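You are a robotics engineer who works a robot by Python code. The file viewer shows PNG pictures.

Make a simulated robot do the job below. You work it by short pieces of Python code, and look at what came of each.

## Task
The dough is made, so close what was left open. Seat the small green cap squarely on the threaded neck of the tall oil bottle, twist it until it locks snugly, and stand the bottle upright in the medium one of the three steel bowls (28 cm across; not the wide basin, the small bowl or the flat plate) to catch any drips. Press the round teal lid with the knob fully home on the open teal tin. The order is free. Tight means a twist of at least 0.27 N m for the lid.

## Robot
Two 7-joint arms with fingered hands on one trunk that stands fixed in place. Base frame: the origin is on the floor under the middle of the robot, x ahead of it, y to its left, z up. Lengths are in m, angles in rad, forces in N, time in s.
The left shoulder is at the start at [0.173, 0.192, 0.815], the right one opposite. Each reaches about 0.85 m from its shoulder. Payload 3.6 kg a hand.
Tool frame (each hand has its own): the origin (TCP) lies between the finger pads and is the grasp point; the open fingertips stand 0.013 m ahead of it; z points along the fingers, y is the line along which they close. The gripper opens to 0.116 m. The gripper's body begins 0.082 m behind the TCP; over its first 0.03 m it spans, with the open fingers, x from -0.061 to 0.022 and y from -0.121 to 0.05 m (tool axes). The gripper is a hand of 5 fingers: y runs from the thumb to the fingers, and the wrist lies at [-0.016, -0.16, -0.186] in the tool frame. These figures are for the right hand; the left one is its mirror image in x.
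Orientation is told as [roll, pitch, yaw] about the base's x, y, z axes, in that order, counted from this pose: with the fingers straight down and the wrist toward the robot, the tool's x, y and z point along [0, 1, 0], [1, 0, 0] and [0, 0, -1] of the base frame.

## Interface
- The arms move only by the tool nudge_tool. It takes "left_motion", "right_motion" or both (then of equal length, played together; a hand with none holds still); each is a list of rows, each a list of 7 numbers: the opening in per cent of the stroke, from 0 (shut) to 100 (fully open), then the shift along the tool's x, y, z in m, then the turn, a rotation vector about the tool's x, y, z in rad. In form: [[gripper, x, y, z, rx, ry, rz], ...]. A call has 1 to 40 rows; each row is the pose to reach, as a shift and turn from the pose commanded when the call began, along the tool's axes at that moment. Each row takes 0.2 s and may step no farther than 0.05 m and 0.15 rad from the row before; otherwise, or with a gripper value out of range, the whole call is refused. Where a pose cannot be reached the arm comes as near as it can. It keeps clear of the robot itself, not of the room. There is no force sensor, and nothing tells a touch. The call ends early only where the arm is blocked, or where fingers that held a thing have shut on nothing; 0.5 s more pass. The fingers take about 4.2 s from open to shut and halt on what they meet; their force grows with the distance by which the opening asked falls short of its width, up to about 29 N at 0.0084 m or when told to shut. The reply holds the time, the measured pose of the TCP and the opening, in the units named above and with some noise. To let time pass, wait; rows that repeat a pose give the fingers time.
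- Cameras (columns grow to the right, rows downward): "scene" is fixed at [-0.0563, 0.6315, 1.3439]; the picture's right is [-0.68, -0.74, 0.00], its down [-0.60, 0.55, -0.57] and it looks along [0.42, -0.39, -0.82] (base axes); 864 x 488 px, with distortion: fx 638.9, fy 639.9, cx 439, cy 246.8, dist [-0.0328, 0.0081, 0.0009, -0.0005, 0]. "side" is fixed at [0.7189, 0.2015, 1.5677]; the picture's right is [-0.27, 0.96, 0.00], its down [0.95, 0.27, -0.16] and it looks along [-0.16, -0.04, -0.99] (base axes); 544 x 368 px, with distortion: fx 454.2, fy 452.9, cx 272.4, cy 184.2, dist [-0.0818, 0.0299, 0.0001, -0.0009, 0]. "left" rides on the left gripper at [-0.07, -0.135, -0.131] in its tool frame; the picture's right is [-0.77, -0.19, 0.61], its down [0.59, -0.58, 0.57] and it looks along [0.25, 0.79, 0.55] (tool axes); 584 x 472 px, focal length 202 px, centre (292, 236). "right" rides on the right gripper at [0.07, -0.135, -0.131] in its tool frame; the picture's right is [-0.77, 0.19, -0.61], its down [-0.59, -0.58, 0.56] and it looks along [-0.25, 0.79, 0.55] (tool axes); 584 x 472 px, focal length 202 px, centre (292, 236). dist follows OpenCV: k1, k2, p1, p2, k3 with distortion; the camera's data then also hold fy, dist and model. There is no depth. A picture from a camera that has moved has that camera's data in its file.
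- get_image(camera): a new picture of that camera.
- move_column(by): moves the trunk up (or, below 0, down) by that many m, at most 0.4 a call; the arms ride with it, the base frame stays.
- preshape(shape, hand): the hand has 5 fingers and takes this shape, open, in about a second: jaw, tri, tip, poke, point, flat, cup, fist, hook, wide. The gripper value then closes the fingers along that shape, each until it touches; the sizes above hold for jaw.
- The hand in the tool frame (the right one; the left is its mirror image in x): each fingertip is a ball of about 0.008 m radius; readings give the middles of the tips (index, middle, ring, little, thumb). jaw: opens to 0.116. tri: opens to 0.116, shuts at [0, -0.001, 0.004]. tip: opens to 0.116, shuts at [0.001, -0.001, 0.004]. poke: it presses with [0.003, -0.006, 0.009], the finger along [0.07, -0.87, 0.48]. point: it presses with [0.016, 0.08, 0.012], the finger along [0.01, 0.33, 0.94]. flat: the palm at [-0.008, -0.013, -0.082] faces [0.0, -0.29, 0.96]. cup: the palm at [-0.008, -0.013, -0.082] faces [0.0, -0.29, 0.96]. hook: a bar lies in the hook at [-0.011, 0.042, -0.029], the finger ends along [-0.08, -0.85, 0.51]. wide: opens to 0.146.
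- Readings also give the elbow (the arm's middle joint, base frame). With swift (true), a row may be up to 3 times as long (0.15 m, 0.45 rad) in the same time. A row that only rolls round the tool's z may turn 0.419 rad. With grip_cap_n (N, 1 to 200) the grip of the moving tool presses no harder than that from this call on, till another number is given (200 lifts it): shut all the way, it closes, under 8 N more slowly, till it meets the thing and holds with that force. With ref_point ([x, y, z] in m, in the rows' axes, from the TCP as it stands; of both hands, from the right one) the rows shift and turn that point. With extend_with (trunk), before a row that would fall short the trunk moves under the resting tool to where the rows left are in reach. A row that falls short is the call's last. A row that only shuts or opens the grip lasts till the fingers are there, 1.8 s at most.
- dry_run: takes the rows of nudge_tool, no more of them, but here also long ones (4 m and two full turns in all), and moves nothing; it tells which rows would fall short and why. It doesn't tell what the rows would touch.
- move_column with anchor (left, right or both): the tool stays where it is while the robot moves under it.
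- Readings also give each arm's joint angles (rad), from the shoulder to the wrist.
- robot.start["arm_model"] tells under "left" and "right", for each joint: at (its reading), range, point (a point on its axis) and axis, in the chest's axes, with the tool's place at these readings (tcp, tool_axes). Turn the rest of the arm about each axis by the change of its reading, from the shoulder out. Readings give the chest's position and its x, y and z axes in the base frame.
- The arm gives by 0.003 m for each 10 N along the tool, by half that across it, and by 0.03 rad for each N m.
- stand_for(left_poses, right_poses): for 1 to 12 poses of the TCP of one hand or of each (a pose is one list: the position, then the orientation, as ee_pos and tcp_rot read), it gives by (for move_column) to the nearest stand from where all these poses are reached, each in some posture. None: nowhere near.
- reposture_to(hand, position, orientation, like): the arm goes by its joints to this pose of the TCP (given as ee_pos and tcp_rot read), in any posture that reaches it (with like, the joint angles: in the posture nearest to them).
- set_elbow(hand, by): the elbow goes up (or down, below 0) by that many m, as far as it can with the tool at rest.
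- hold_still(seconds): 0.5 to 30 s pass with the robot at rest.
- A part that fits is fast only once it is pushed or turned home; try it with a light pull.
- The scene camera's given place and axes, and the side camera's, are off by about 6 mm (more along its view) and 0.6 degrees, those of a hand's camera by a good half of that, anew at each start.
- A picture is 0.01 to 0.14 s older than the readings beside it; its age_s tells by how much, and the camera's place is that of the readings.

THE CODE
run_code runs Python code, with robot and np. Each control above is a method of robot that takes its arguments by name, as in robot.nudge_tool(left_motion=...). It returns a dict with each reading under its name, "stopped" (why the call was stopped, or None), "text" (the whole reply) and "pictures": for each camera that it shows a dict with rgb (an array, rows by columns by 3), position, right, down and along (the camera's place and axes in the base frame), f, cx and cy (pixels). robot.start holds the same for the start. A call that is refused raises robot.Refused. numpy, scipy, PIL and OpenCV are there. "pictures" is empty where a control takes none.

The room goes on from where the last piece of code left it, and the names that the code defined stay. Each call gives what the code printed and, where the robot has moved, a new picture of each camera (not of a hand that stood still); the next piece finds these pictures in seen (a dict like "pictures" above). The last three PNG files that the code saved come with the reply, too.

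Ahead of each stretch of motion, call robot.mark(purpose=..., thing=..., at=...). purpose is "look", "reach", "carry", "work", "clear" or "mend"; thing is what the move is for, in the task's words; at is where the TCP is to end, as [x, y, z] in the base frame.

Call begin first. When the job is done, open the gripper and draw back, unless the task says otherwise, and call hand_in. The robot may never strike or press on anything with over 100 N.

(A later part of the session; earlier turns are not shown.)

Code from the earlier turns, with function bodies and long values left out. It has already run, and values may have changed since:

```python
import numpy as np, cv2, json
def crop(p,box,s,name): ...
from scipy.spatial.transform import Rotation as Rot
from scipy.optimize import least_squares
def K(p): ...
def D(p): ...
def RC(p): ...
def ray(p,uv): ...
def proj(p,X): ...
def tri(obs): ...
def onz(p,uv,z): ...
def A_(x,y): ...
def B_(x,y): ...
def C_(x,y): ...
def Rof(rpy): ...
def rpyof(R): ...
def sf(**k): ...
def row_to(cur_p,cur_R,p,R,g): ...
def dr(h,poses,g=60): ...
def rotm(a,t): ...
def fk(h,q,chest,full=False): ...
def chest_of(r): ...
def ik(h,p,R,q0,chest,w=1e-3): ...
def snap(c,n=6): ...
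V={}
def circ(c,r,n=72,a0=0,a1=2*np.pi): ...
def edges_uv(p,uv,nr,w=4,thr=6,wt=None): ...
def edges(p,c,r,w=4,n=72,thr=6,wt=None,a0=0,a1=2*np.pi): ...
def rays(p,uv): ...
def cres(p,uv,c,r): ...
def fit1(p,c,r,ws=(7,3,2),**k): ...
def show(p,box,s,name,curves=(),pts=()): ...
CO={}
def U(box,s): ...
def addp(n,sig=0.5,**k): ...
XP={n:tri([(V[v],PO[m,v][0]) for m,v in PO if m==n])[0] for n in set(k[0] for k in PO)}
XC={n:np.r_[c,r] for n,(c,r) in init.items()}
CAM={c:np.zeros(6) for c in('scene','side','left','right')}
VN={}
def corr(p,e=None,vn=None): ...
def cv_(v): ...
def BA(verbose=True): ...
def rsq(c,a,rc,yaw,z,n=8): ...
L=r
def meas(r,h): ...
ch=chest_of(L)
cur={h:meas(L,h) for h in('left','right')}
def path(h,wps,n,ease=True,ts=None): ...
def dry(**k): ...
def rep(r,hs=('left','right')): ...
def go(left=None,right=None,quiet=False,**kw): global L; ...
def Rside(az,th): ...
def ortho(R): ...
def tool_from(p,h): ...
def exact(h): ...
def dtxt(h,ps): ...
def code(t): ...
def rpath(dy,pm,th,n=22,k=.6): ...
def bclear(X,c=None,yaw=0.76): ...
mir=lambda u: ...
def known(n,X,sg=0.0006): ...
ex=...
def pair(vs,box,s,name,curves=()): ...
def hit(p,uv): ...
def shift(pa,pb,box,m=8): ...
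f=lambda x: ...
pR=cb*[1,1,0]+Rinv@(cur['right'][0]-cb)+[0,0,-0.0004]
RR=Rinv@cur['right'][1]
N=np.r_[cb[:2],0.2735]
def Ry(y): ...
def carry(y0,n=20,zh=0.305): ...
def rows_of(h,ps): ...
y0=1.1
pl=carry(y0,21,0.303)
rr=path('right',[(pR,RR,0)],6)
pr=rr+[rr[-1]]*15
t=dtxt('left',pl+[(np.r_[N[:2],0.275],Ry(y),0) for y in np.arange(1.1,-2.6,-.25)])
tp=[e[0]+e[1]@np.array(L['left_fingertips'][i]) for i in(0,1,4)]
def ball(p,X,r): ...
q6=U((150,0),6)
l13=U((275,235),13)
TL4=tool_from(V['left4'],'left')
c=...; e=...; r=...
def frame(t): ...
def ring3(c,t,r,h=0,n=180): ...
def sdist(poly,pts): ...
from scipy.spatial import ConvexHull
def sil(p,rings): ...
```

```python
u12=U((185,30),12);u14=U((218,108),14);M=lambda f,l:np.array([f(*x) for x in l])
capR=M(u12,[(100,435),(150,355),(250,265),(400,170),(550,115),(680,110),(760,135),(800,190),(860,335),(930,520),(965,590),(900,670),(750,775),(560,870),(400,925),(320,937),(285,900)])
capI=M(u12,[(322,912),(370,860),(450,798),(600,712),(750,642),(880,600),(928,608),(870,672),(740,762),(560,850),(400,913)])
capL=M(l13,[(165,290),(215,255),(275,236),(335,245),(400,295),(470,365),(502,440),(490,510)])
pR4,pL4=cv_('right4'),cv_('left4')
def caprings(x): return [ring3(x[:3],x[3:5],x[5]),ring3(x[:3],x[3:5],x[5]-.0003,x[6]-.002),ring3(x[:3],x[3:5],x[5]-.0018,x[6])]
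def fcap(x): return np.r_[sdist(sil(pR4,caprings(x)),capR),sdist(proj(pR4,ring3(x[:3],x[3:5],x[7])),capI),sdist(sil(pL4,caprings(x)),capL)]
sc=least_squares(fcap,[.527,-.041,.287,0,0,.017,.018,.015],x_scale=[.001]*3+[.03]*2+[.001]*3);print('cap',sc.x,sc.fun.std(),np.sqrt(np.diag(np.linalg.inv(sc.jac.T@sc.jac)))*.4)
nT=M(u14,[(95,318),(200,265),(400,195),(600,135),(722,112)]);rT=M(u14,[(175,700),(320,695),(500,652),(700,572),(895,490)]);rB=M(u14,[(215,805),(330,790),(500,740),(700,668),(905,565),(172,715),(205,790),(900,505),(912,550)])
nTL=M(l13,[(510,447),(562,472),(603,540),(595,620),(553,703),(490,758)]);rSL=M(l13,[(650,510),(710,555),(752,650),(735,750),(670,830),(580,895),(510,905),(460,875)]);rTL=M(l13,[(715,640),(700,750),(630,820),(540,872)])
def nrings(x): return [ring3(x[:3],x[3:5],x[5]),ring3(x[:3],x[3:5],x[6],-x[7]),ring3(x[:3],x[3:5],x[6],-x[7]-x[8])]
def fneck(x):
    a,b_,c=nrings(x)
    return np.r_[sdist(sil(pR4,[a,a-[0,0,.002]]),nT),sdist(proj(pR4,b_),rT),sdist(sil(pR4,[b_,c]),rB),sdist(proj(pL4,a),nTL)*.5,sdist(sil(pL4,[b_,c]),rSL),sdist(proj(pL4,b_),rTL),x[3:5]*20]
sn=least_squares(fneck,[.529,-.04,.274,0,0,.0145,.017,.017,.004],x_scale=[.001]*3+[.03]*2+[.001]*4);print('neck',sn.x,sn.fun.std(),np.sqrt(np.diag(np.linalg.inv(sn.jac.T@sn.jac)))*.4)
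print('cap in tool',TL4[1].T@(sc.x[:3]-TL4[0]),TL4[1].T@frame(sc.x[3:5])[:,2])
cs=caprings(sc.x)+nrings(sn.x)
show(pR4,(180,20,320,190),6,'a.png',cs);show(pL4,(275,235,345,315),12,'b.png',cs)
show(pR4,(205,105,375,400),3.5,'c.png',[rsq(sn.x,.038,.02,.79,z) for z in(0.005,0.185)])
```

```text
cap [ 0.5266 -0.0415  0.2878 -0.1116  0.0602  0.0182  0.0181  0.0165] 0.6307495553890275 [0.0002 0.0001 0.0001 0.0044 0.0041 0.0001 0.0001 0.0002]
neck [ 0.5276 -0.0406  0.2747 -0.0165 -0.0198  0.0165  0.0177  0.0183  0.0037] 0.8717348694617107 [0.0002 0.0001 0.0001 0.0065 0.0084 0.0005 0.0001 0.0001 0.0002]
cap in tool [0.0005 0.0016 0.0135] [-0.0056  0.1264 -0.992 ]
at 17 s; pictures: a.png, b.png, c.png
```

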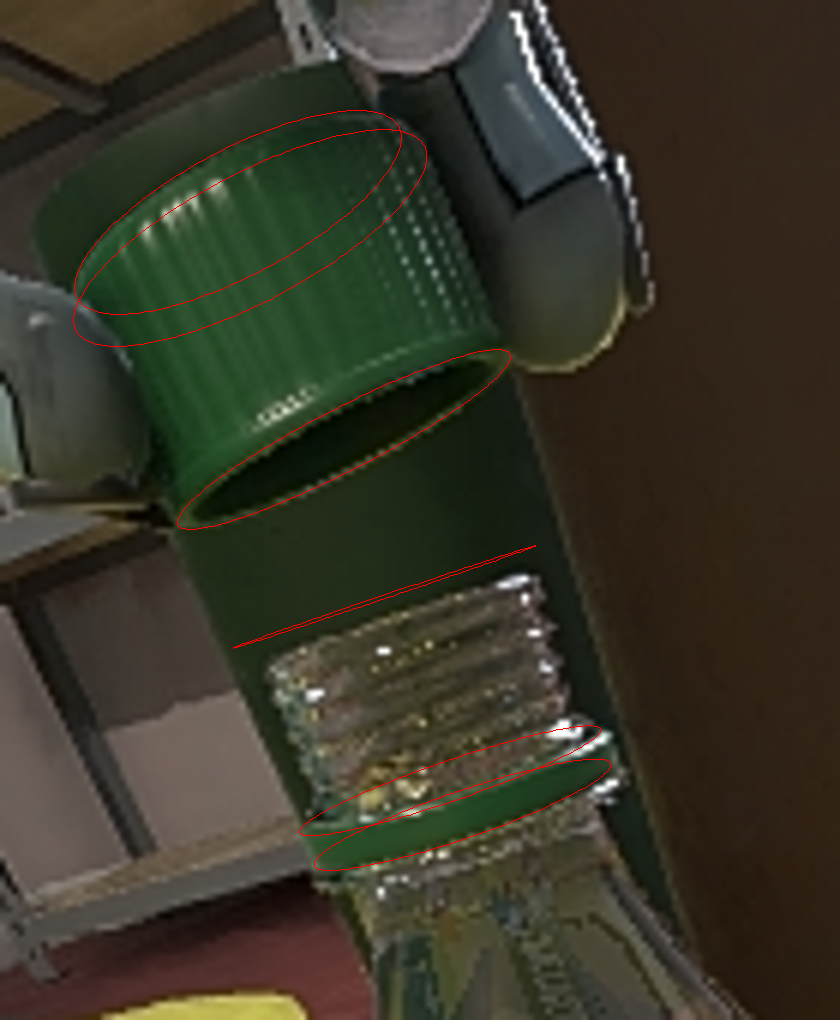

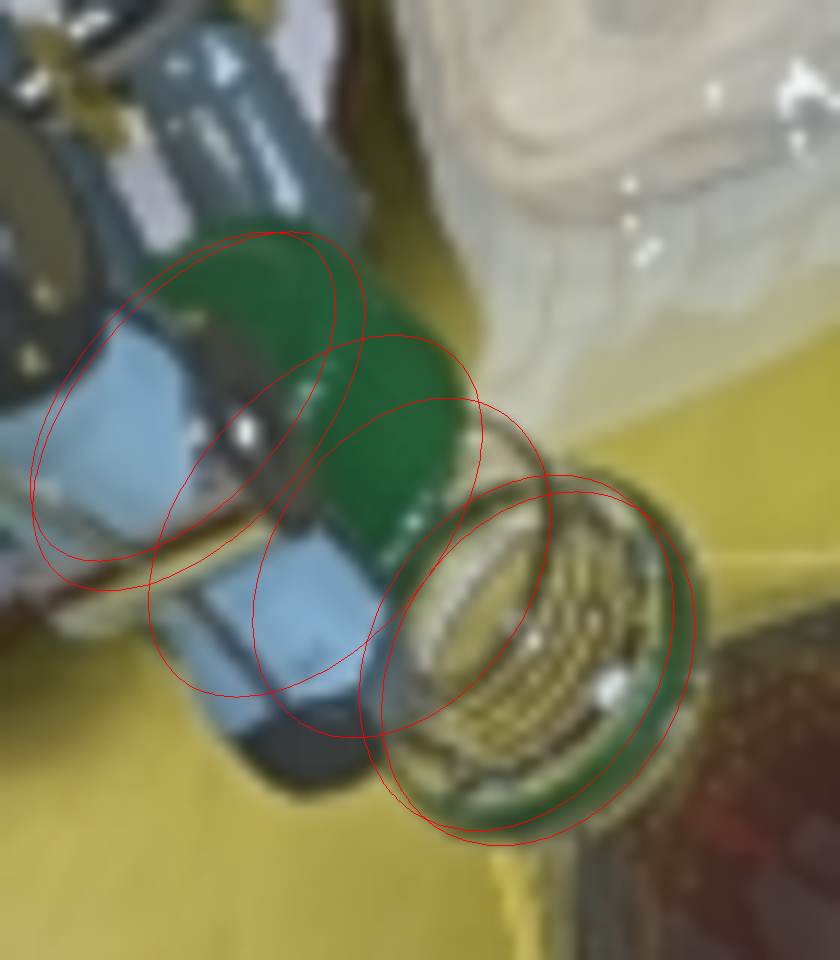

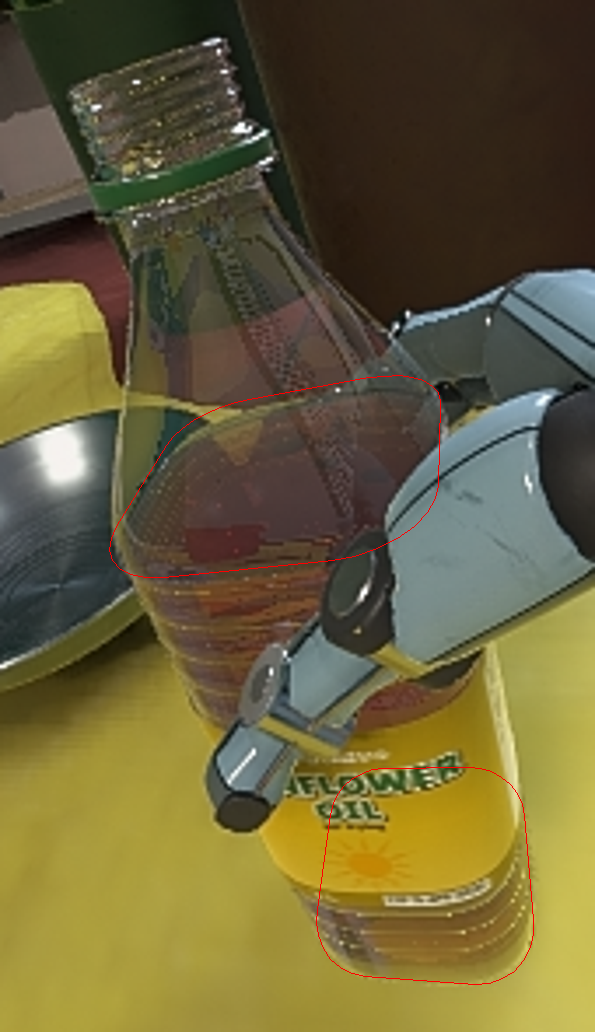

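```python
def joint_fit():
    def parts(x):
        pl=dict(pL4);pl['position']=pL4['position']+x[17]*pL4['right']+x[18]*pL4['down'];return x[:8],x[8:17],pl
    def f(x):
        xc,xn,pl=parts(x);a,b_,c=nrings(xn)
        return np.r_[sdist(sil(pR4,caprings(xc)),capR),sdist(proj(pR4,ring3(xc[:3],xc[3:5],xc[7])),capI),sdist(sil(pl,caprings(xc)),capL),
          sdist(sil(pR4,[a,a-[0,0,.012]]),np.vstack([nT,M(u14,[(105,390),(140,490),(745,160),(765,235),(780,310)])])),sdist(proj(pR4,b_),rT),sdist(sil(pR4,[b_,c]),rB),sdist(proj(pl,ring3(xn[:3],xn[3:5],xn[5]-.0007)),nTL)*.5,sdist(sil(pl,[b_,c]),rSL),sdist(proj(pl,b_),rTL),xn[3:5]*60,x[17:]*200]
    s=least_squares(f,np.r_[sc.x,.528,-.04,.2725,0,0,.015,.0177,.016,.004,0,0],x_scale=[.001]*3+[.03]*2+[.001]*6+[.03]*2+[.001]*6);print(s.fun.std(),s.x[17:])
    return parts(s.x)
xc,xn,pl_=joint_fit();print('cap',xc,'\nneck',xn)
cs=caprings(xc)+nrings(xn)
show(pR4,(180,20,320,190),6,'a.png',cs);show(pl_,(275,235,345,315),12,'b.png',cs)
cT=TL4[1].T@(xc[:3]-TL4[0]);aT=TL4[1].T@frame(xc[3:5])[:,2];print(cT,aT)
def align(a,b_):
    v=np.cross(a,b_);return Rot.from_rotvec(v/np.linalg.norm(v)*np.arctan2(np.linalg.norm(v),a@b_)).as_matrix()
Rt=align(aT,np.array([0,0,-1.]))
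def cappose(c,yaw):
    R=Ry(yaw)@Rt;return np.array(c)-R@cT,R
for y in(1.1,1.0,.9,.8,.7):
    p_,R_=cappose(np.r_[xn[:2],0.276],y);p2,_=cappose(np.r_[xn[:2],0.257],y)
    print(y,dtxt('left',[(p_,R_,0),(p2,R_,0)]+[(*cappose(np.r_[xn[:2],0.257],u),0) for u in np.arange(y-.2,-2.9,-.2)])[:120],ik('left',p2,R_,np.array(L['left_joint angles']),ch)[0])
```

```text
0.37090869855772035 [-0.0006  0.0031]
cap [ 0.5244 -0.0406  0.2875 -0.109   0.0646  0.0179  0.0177  0.0161] 
neck [ 0.526  -0.0406  0.2723  0.0021  0.0047  0.0153  0.0178  0.0163  0.0037]
[0.0029 0.0013 0.0138] [-0.0106  0.1261 -0.992 ]
1.1 left hand would fall short: row 20, 21 (row 20: the arm is stretched; short by 0.001 m and 0.07 rad; no clear posture re [ 1.0491 -0.2767 -0.8135  0.8035 -0.6639 -1.8949  2.1843]
1.0 left hand would fall short: row 20, 21 (row 20: the arm is stretched; short by 0.002 m and 0.175 rad; no clear posture r [ 0.9918 -0.2189 -0.8849  0.9307 -0.6846 -1.8847  2.1043]
0.9 left hand would fall short: row 19, 20 (row 19: the arm is stretched; short by 0.001 m and 0.07 rad; no clear posture re [ 0.9496 -0.1592 -0.9494  1.0425 -0.6948 -1.8656  2.0345]
0.8 left hand would fall short: row 19, 20 (row 19: the arm is stretched; short by 0.001 m and 0.175 rad; no clear posture r [ 0.9187 -0.0977 -1.0076  1.1436 -0.6977 -1.8394  1.9729]
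0.7 left hand would fall short: row 18, 19 (row 18: the arm is stretched; short by 0.001 m and 0.07 rad; no clear posture re [ 0.8967 -0.035  -1.0598  1.236  -0.6953 -1.8071  1.9181]
at 17 s; pictures: scene, side, a.png, b.png
```

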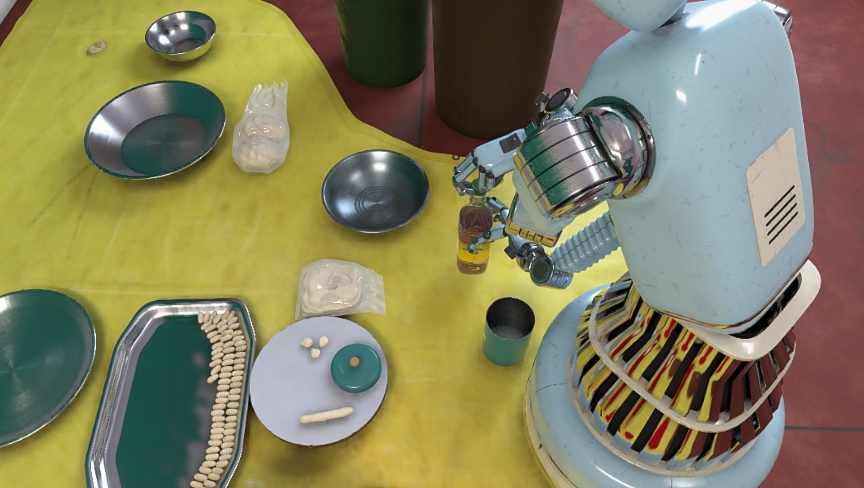

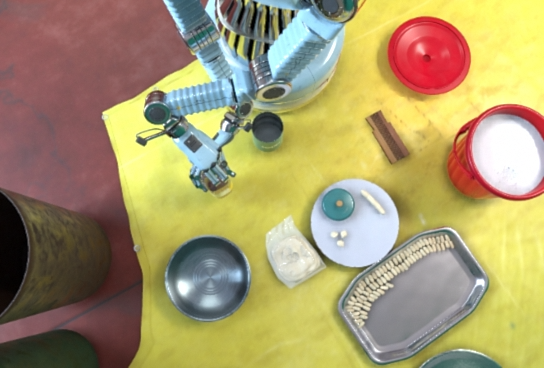

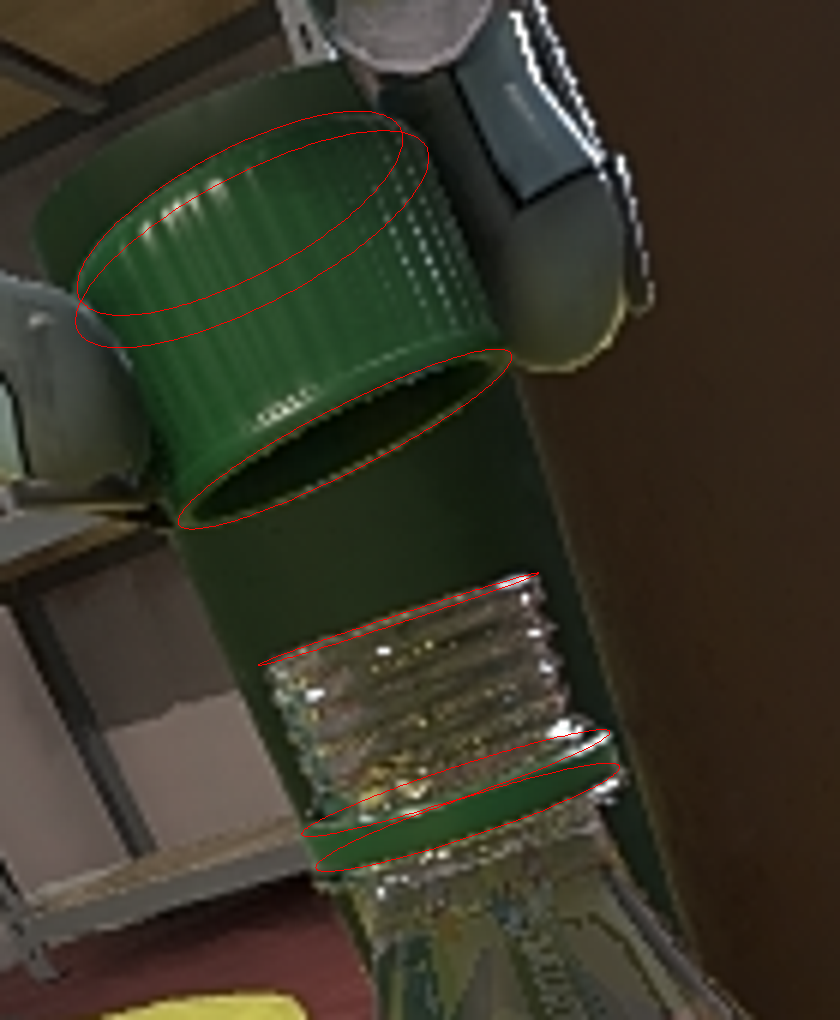

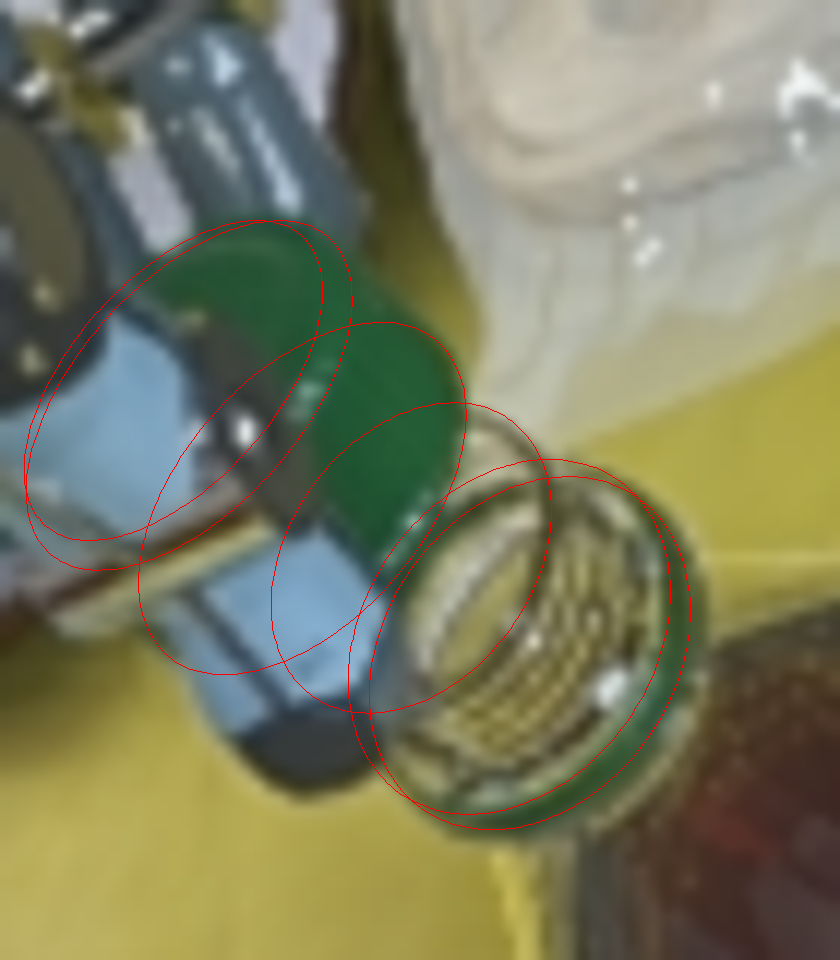

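```python
cT=np.array([0.0003,0.0013,0.0138]);NK=TL4[0]+TL4[1]@cT+(xn[:3]-xc[:3]);print(NK)
off=TL4[0]-cur['left'][0]
p_,R_=cappose(NK+[0,0,0.0035],1.0)
go(left=path('left',[(p_-off,R_,0)],5));ex()
for c in('left','right'): V[c+'5']=snap(c)
def overlay(k):
    T=tool_from(V['left'+k],'left');cc=T[0]+T[1]@cT;ax=T[1]@aT
    print('cap bottom',cc,'minus neck mm',np.round((cc-NK)*1e3,2),'axis',ax)
    sh=xn[:3]-NK;x=xc.copy();x[:3]=cc+sh;x[3:5]=[-ax[1],ax[0]]
    VN['right'+k]=VN['right4'];VN['left'+k]=VN['left4'];pl=cv_('left'+k);pl['position']=pl['position']+(pl_['position']-pL4['position'])
    cs=caprings(x)[::2]+nrings(xn)[:2]
    show(cv_('right'+k),(185,45,315,180),7,'a.png',cs);show(pl,(275,235,345,315),12,'b.png',cs)
overlay('5')
```

```text
[ 0.5284 -0.0418  0.2723]
["left joints allow a turn about the tool's z of: [3.84, -0.349]"]
t 18.8 stopped None
  left [ 0.5258 -0.0421  0.2898] [-0.012, -0.127, 1.004] err mm [-1.5 -0.8 -1.2] mrad [-0.2 -1.4  3.2] gap 0.0283
    tips [[-0.0106, 0.0235, 0.005], [0.0101, 0.0235, 0.0051], [0.0267, -0.0253, -0.0648], [0.0383, -0.0271, -0.0713], [0.0, -0.0214, 0.0045]]
    q [1.054, -0.138, -1.018, 1.049, -0.51, -2.004, 2.131] elbow [0.3155, 0.0784, 0.523]
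 exact left [ 0.5254 -0.0409  0.2896] err mm [-1.91  0.42 -1.44] mrad [-0.3 -0.6  2.7]
 exact right [ 0.5261 -0.0315  0.1493] err mm [-1.05  1.01  0.34] mrad [-6.7 -2.9 -2.1]
cap bottom [ 0.5269 -0.0383  0.2761] minus neck mm [-1.46  3.51  3.75] axis [-0.0006  0.0003  1.    ]
at 19 s; pictures: scene, left, side, a.png, b.png
```

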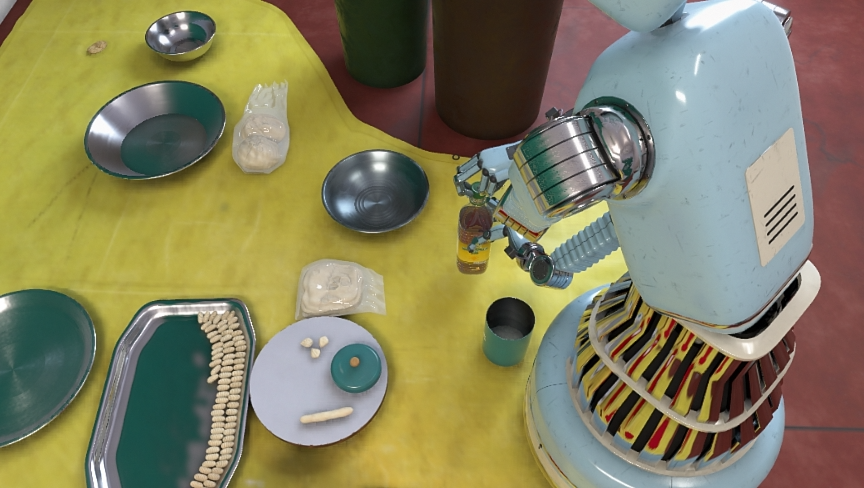

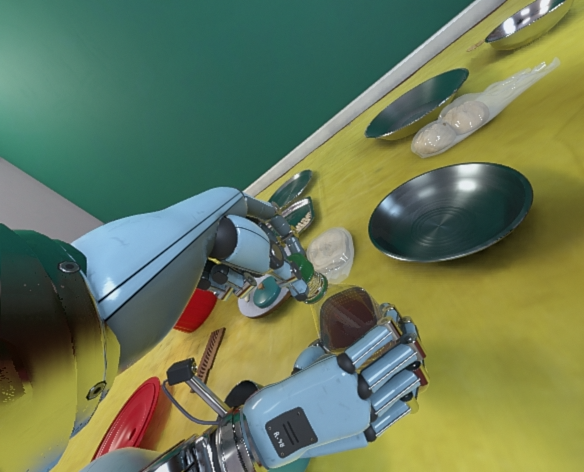

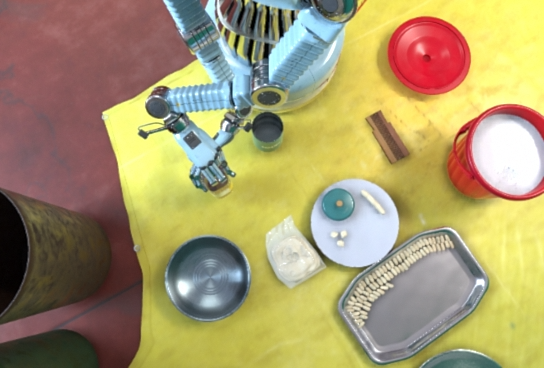

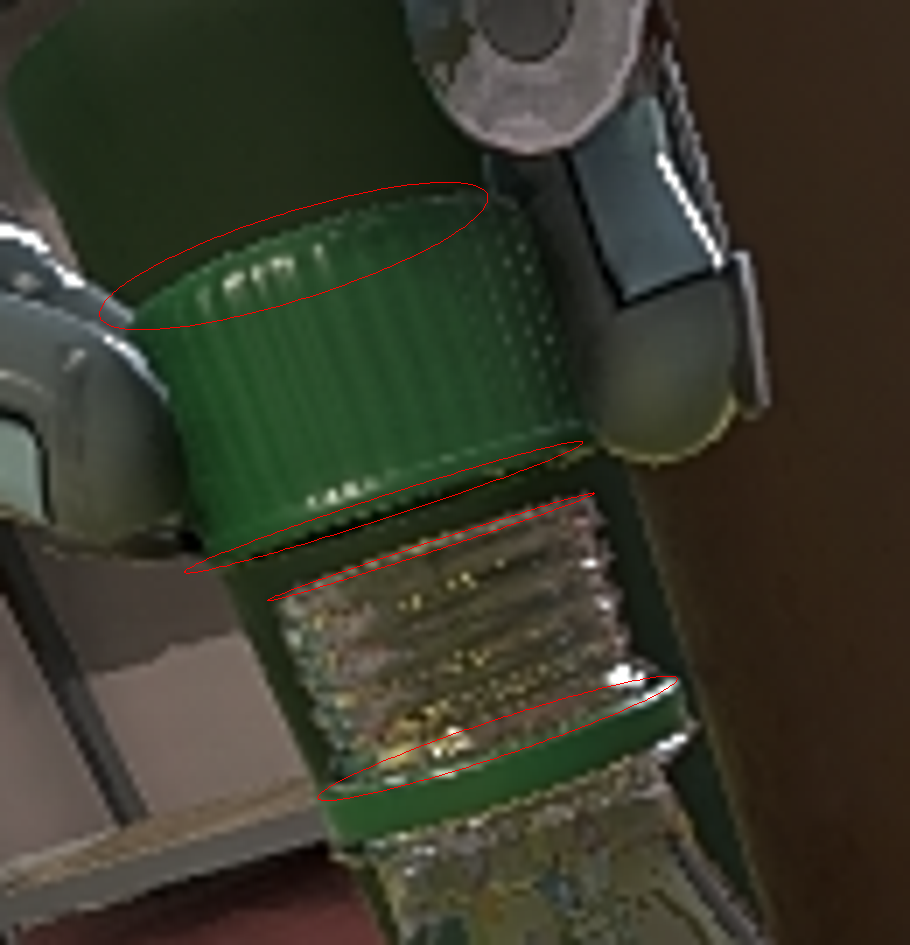

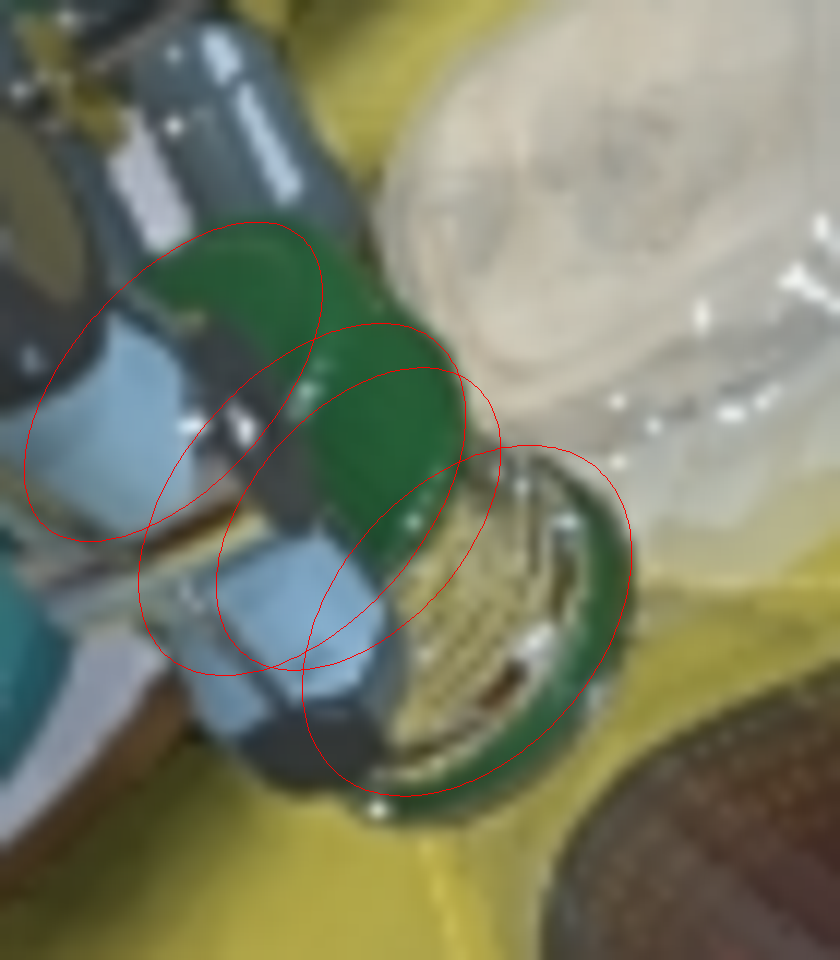

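```python
def relfit(k,capRk,rSk,rTk,draw=True):
    T=tool_from(V['left'+k],'left');cc=T[0]+T[1]@cT;ax=T[1]@aT;sh=xn[:3]-NK
    VN['right'+k]=VN['right4'];VN['left'+k]=VN['left4'];pr_=cv_('right'+k);pl0=cv_('left'+k)
    def parts(d):
        x=xc.copy();x[:3]=cc+sh+d[:3];x[3:5]=np.array([-ax[1],ax[0]])+d[3:5]
        pl=dict(pl0);pl['position']=pl0['position']+(pl_['position']-pL4['position'])+d[:3];return x,pl
    def f(d):
        x,pl=parts(d);a,b_,c=nrings(xn)
        return np.r_[sdist(sil(pr_,caprings(x)),capRk),sdist(sil(pl,[b_,c]),rSk),sdist(proj(pl,b_),rTk),d[3:5]*60]
    s=least_squares(f,np.zeros(5),x_scale=[.001]*3+[.03]*2);x,pl=parts(s.x)
    print('d',s.x*1e3,'res',s.fun.std(),'cap-neck mm',np.round((x[:3]-xn[:3])*1e3,2),'tilt',x[3:5])
    cs=caprings(x)[::2]+nrings(xn)[1:]
    if draw: show(pr_,(185,45,315,180),7,'a.png',cs,capRk);show(pl,(275,235,345,315),12,'b.png',cs,rSk)
    return x[:3]-xn[:3]
u7=U((185,45),7);l12=U((275,235),12)
rel=relfit('5',M(u7,[(135,315),(190,275),(280,228),(380,197),(470,193),(515,210),(545,290),(580,395),(595,445),(500,485),(400,522),(300,555),(215,570),(195,520)]),
  M(l12,[(560,468),(600,510),(622,580),(605,665),(555,740),(480,800),(420,822)]),M(l12,[(588,580),(570,660),(510,735),(440,780)]))
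```

```text
d [ 2.0602 -2.66   -0.3842 -3.7177  8.1412] res 0.41422248740981704 cap-neck mm [0.6  0.85 3.36] tilt [-0.004   0.0075]
at 19 s; pictures: a.png, b.png
```

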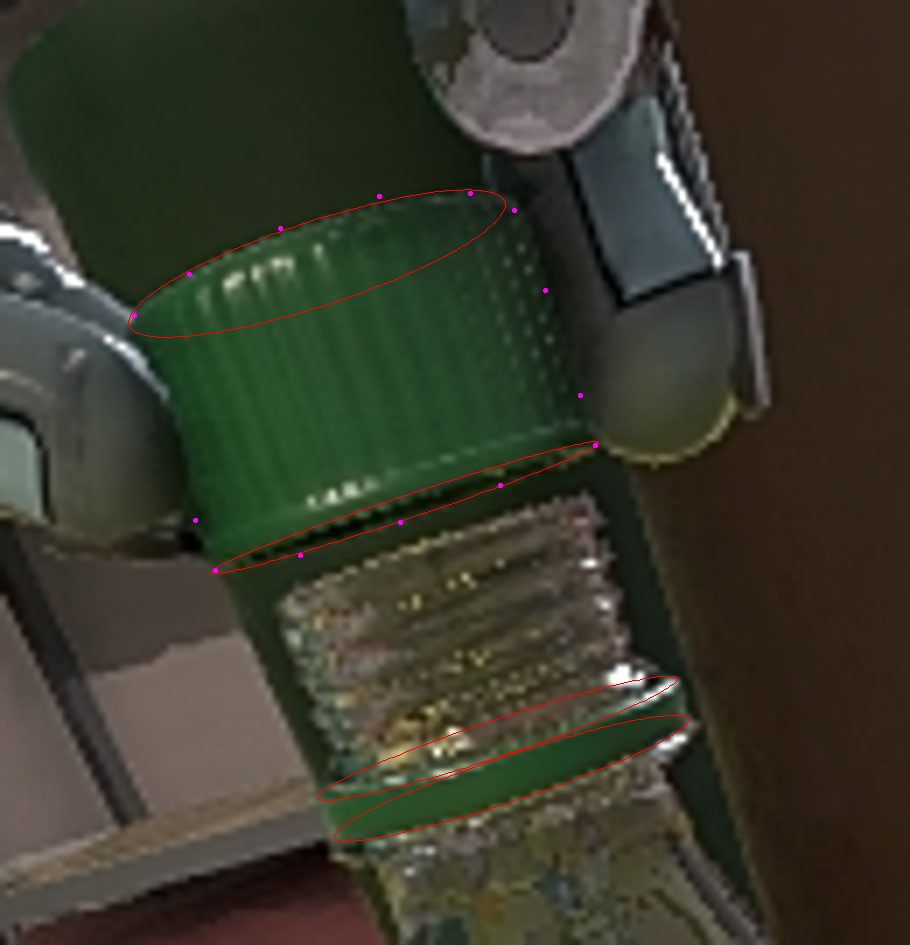

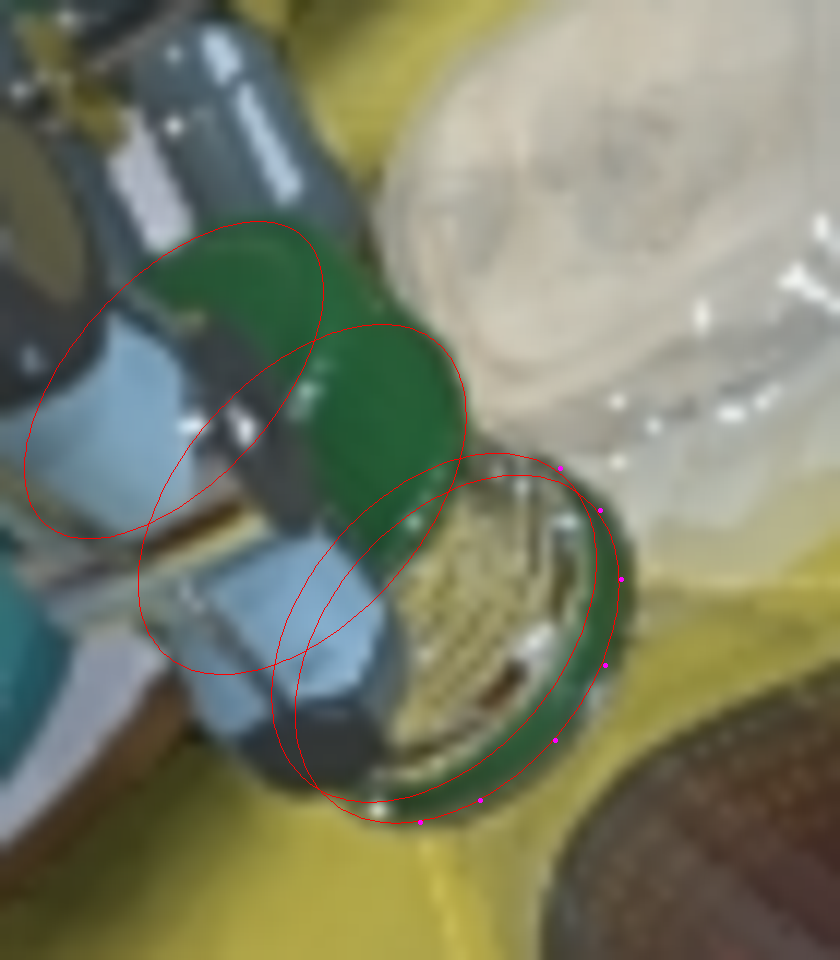

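```python
p5,R5=cur['left'];NKc=p5+R5@cT-rel   # neck top in commanded coordinates
print(NKc)
ps=[(cappose(NKc+[0,0,z],1.0)[0],R5,0) for z in(0.002,0,-0.003,-0.006,-0.009,-0.011,-0.012)]
go(left=ps);ex()
for c in('left','right'): V[c+'6']=snap(c)
def overlay(k,rel_):
    x=xc.copy();x[:3]=xn[:3]+rel_;x[3:5]=0
    VN['right'+k]=VN['right4'];p=cv_('right4');p['rgb']=V['right'+k]['rgb']
    show(p,(185,60,315,190),7,'a.png',caprings(x)[::2]+nrings(xn)[1:]);show(V['left'+k],(275,235,345,315),12,'b.png')
overlay('6',[0,0,-0.012])
```

```text
[ 0.5282 -0.0395  0.2742]
["left joints allow a turn about the tool's z of: [3.665, -0.349]"]
t 20.5 stopped None
  left [ 0.525  -0.0429  0.276 ] [-0.012, -0.131, 0.993] err mm [-1.7 -0.7  0.3] mrad [ 3.1 -3.6 -7.8] gap 0.0284
    tips [[-0.0106, 0.0235, 0.005], [0.0101, 0.0235, 0.0051], [0.0267, -0.0253, -0.0648], [0.0383, -0.0271, -0.0713], [0.0, -0.0214, 0.0045]]
    q [1.152, -0.11, -1.196, 0.969, -0.253, -1.99, 2.286] elbow [0.3362, 0.0744, 0.5355]
 exact left [ 0.5253 -0.043   0.2746] err mm [-1.39 -0.84 -1.05] mrad [ 1.7 -5.  -6.5]
 exact right [ 0.5258 -0.0316  0.1494] err mm [-1.29  0.93  0.46] mrad [-7.7 -4.  -1.8]
at 21 s; pictures: scene, left, side, a.png, b.png
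```

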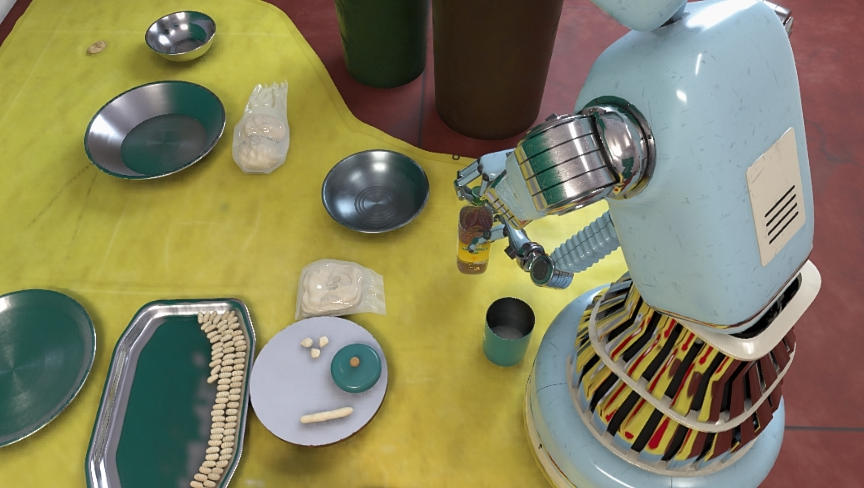

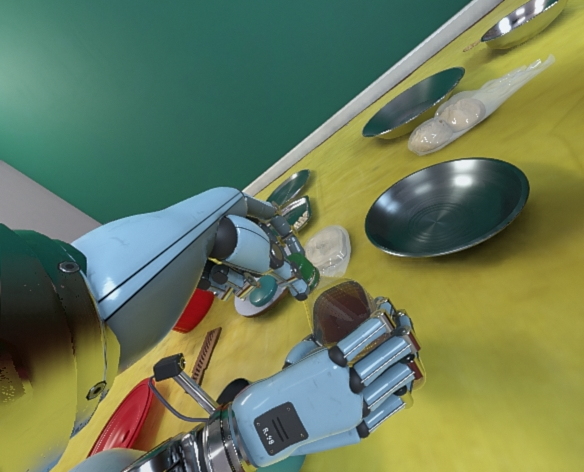

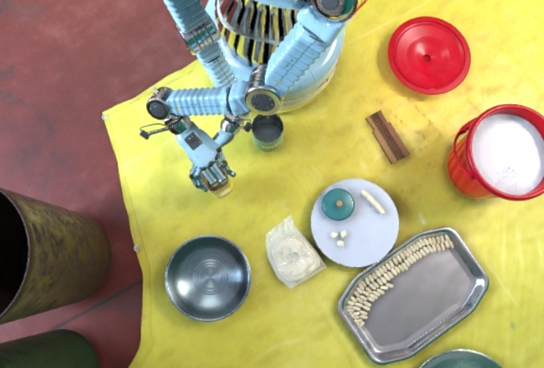

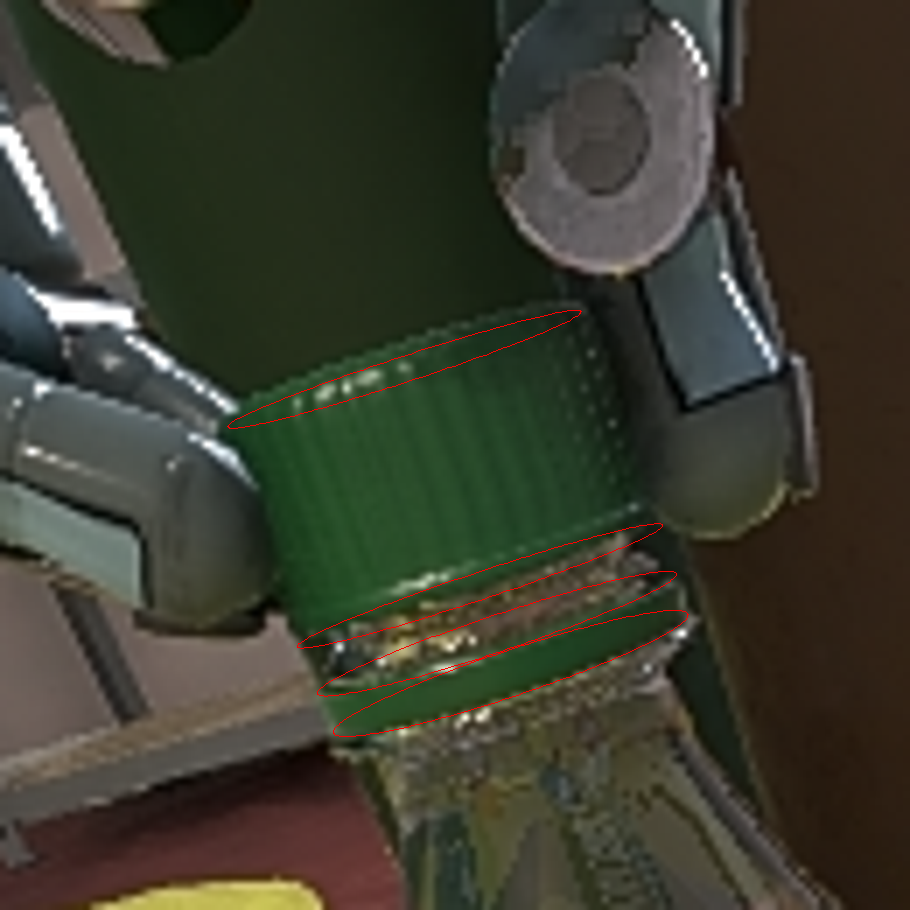

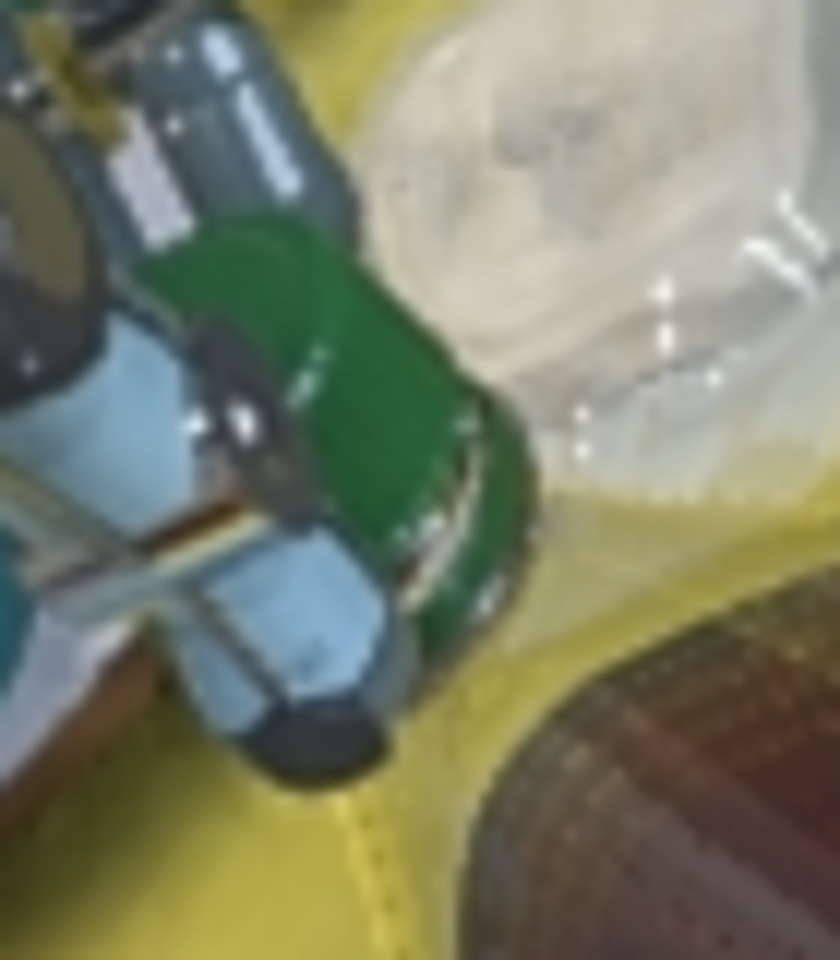

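```python
def eased(n,a=.15):
    u=np.arange(1,n+1)/n;return np.where(u<a,u*u/(2*a),np.where(u>1-a,(1-a)-(1-u)**2/(2*a),u-a/2))/(1-a)
def twist(y0,y1,z0,z1,g=0,n=None):
    n=n or int(np.ceil(abs(y1-y0)/(.145*.85)))
    return [(*cappose(NKc+[0,0,z0+(z1-z0)*u],y0+(y1-y0)*u),g) for u in eased(n)]
ps=twist(1.0,-2.3,-0.0125,-0.0145);t=dtxt('left',ps);print(len(ps),t)
if 'every row' in t:
    robot.mark(purpose='work',thing='small green cap',at=[float(x) for x in ps[-1][0]])
    go(left=ps);ex()
    for c in('left','right'): V[c+'7']=snap(c)
    overlay('7',[0,0,-0.0135])
```

```text
27 every row is in reach
["left joints allow a turn about the tool's z of: [0.0, -1.047]"]
t 26.7 stopped None
  left [ 0.529  -0.0363  0.2746] [-0.013, -0.133, -2.304] err mm [-1.1  0.9  1.4] mrad [-3.3  6.1 -5. ] gap 0.0284
    tips [[-0.0088, 0.0237, 0.0048], [0.0093, 0.0236, 0.0036], [0.0267, -0.0253, -0.0648], [0.0383, -0.0271, -0.0713], [0.0, -0.0214, 0.0045]]
    q [1.445, 0.365, -1.21, 0.559, -0.998, 1.389, 1.007] elbow [0.4534, 0.1867, 0.6005]
 exact left [ 0.528  -0.0368  0.2725] err mm [-2.15  0.36 -0.66] mrad [-1.5  7.2 -4.8]
 exact right [ 0.5281 -0.0329  0.1492] err mm [ 0.95 -0.42  0.24] mrad [-9.2 -5.4 -4.2]
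at 27 s; pictures: scene, right, left, side, a.png, b.png
```

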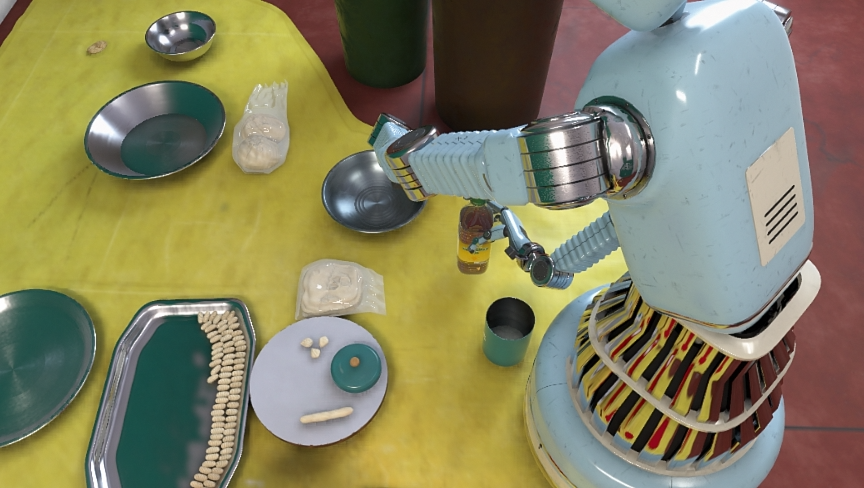

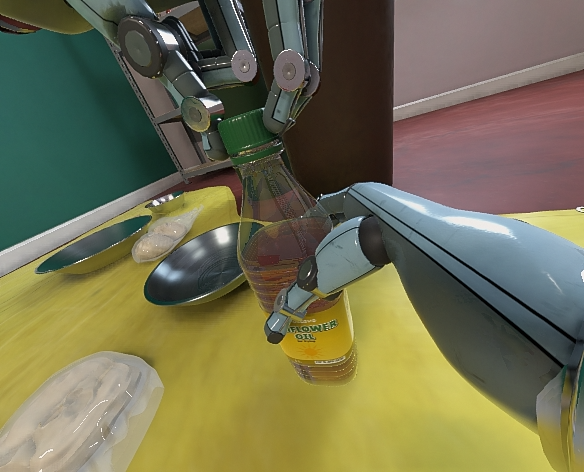

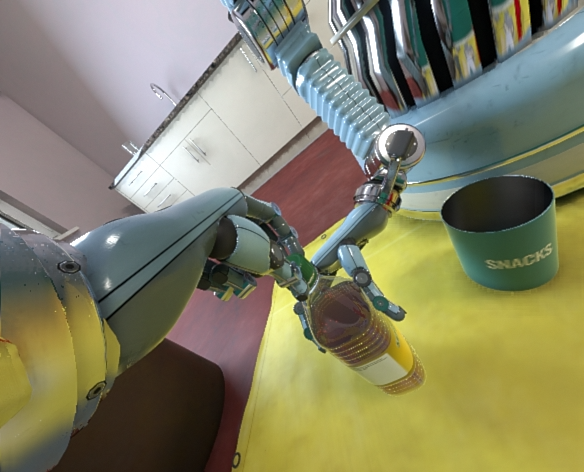

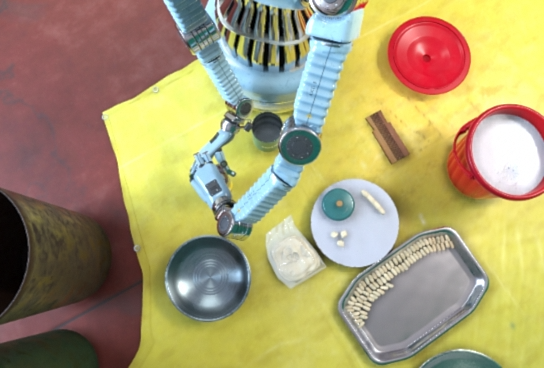

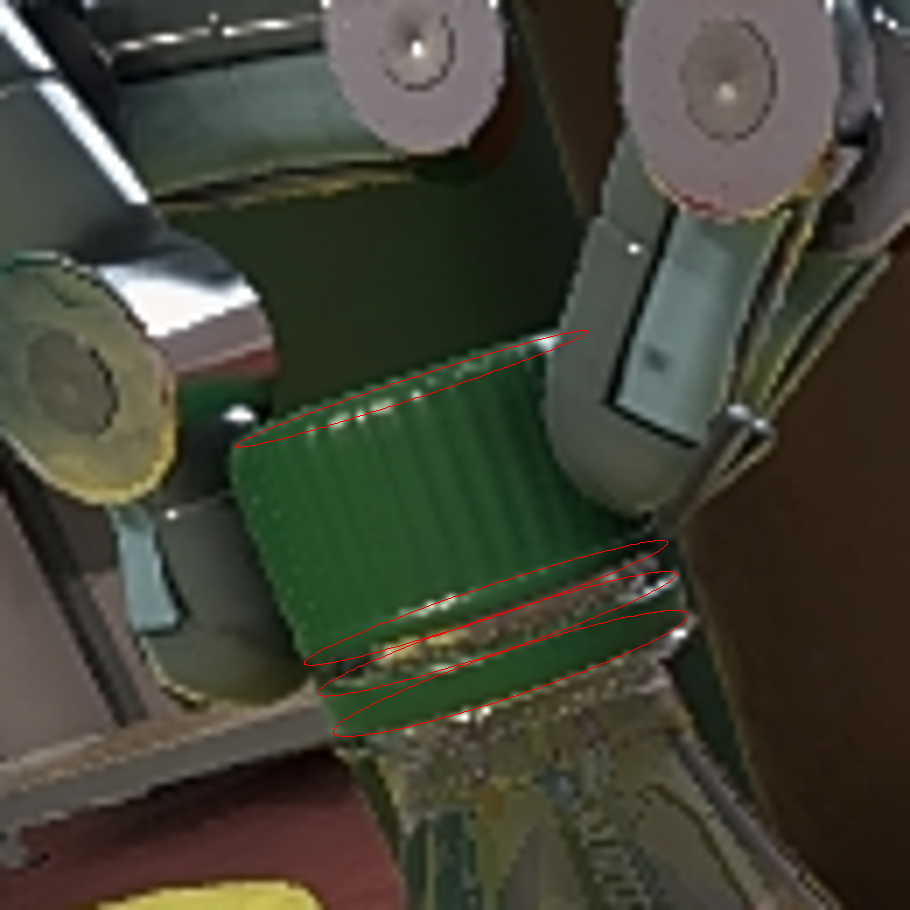

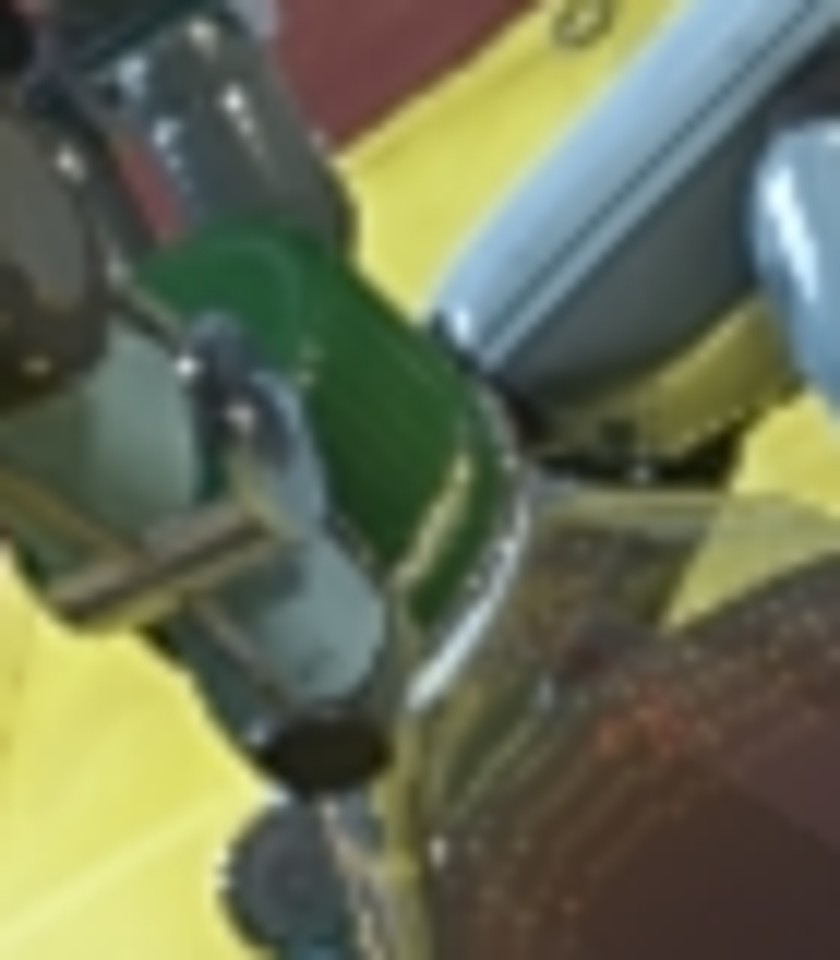

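```python
p7,R7=cur['left']
back=twist(-2.3,1.0,-0.0140,-0.0132,g=41)
back=[(p,R,g) for (p,R,_),g in zip(back,[41]*(len(back)-2)+[38,35])]
ps=[(p7,R7,41)]+back+[(back[-1][0],back[-1][1],0)]
sparse=ps[::2]+[ps[-1]]+twist(1.0,-2.4,-0.0135,-0.0155,n=18)
t=dtxt('left',ps);print(len(ps),t,dtxt('left',sparse))
if 'every row' in t:
    go(left=ps);ex()
    for c in('left','right'): V[c+'8']=snap(c)
    overlay('8',[0,0,-0.0135])
```

```text
29 every row is in reach every row is in reach
["left joints allow a turn about the tool's z of: [3.665, -0.349]"]
t 34.3 stopped None
  left [ 0.5254 -0.0421  0.2744] [-0.012, -0.131, 1.002] err mm [-1.3  0.1 -0.1] mrad [ 3.1 -3.6  1.2] gap 0.0278
    tips [[-0.0098, 0.0239, 0.0052], [0.0093, 0.0236, 0.0036], [0.026, -0.0271, -0.0572], [0.0366, -0.0287, -0.0657], [0.0002, -0.0235, 0.0042]]
    q [1.19, -0.099, -1.257, 0.956, -0.159, -1.991, 2.339] elbow [0.3487, 0.0779, 0.5415]
 exact left [ 0.5258 -0.0406  0.2731] err mm [-0.95  1.54 -1.41] mrad [ 2.5 -5.7  1. ]
 exact right [ 0.5285 -0.0327  0.1489] err mm [ 1.4  -0.19 -0.07] mrad [-6.7 -2.7 -2.7]
at 34 s; pictures: scene, right, left, side, a.png, b.png
```

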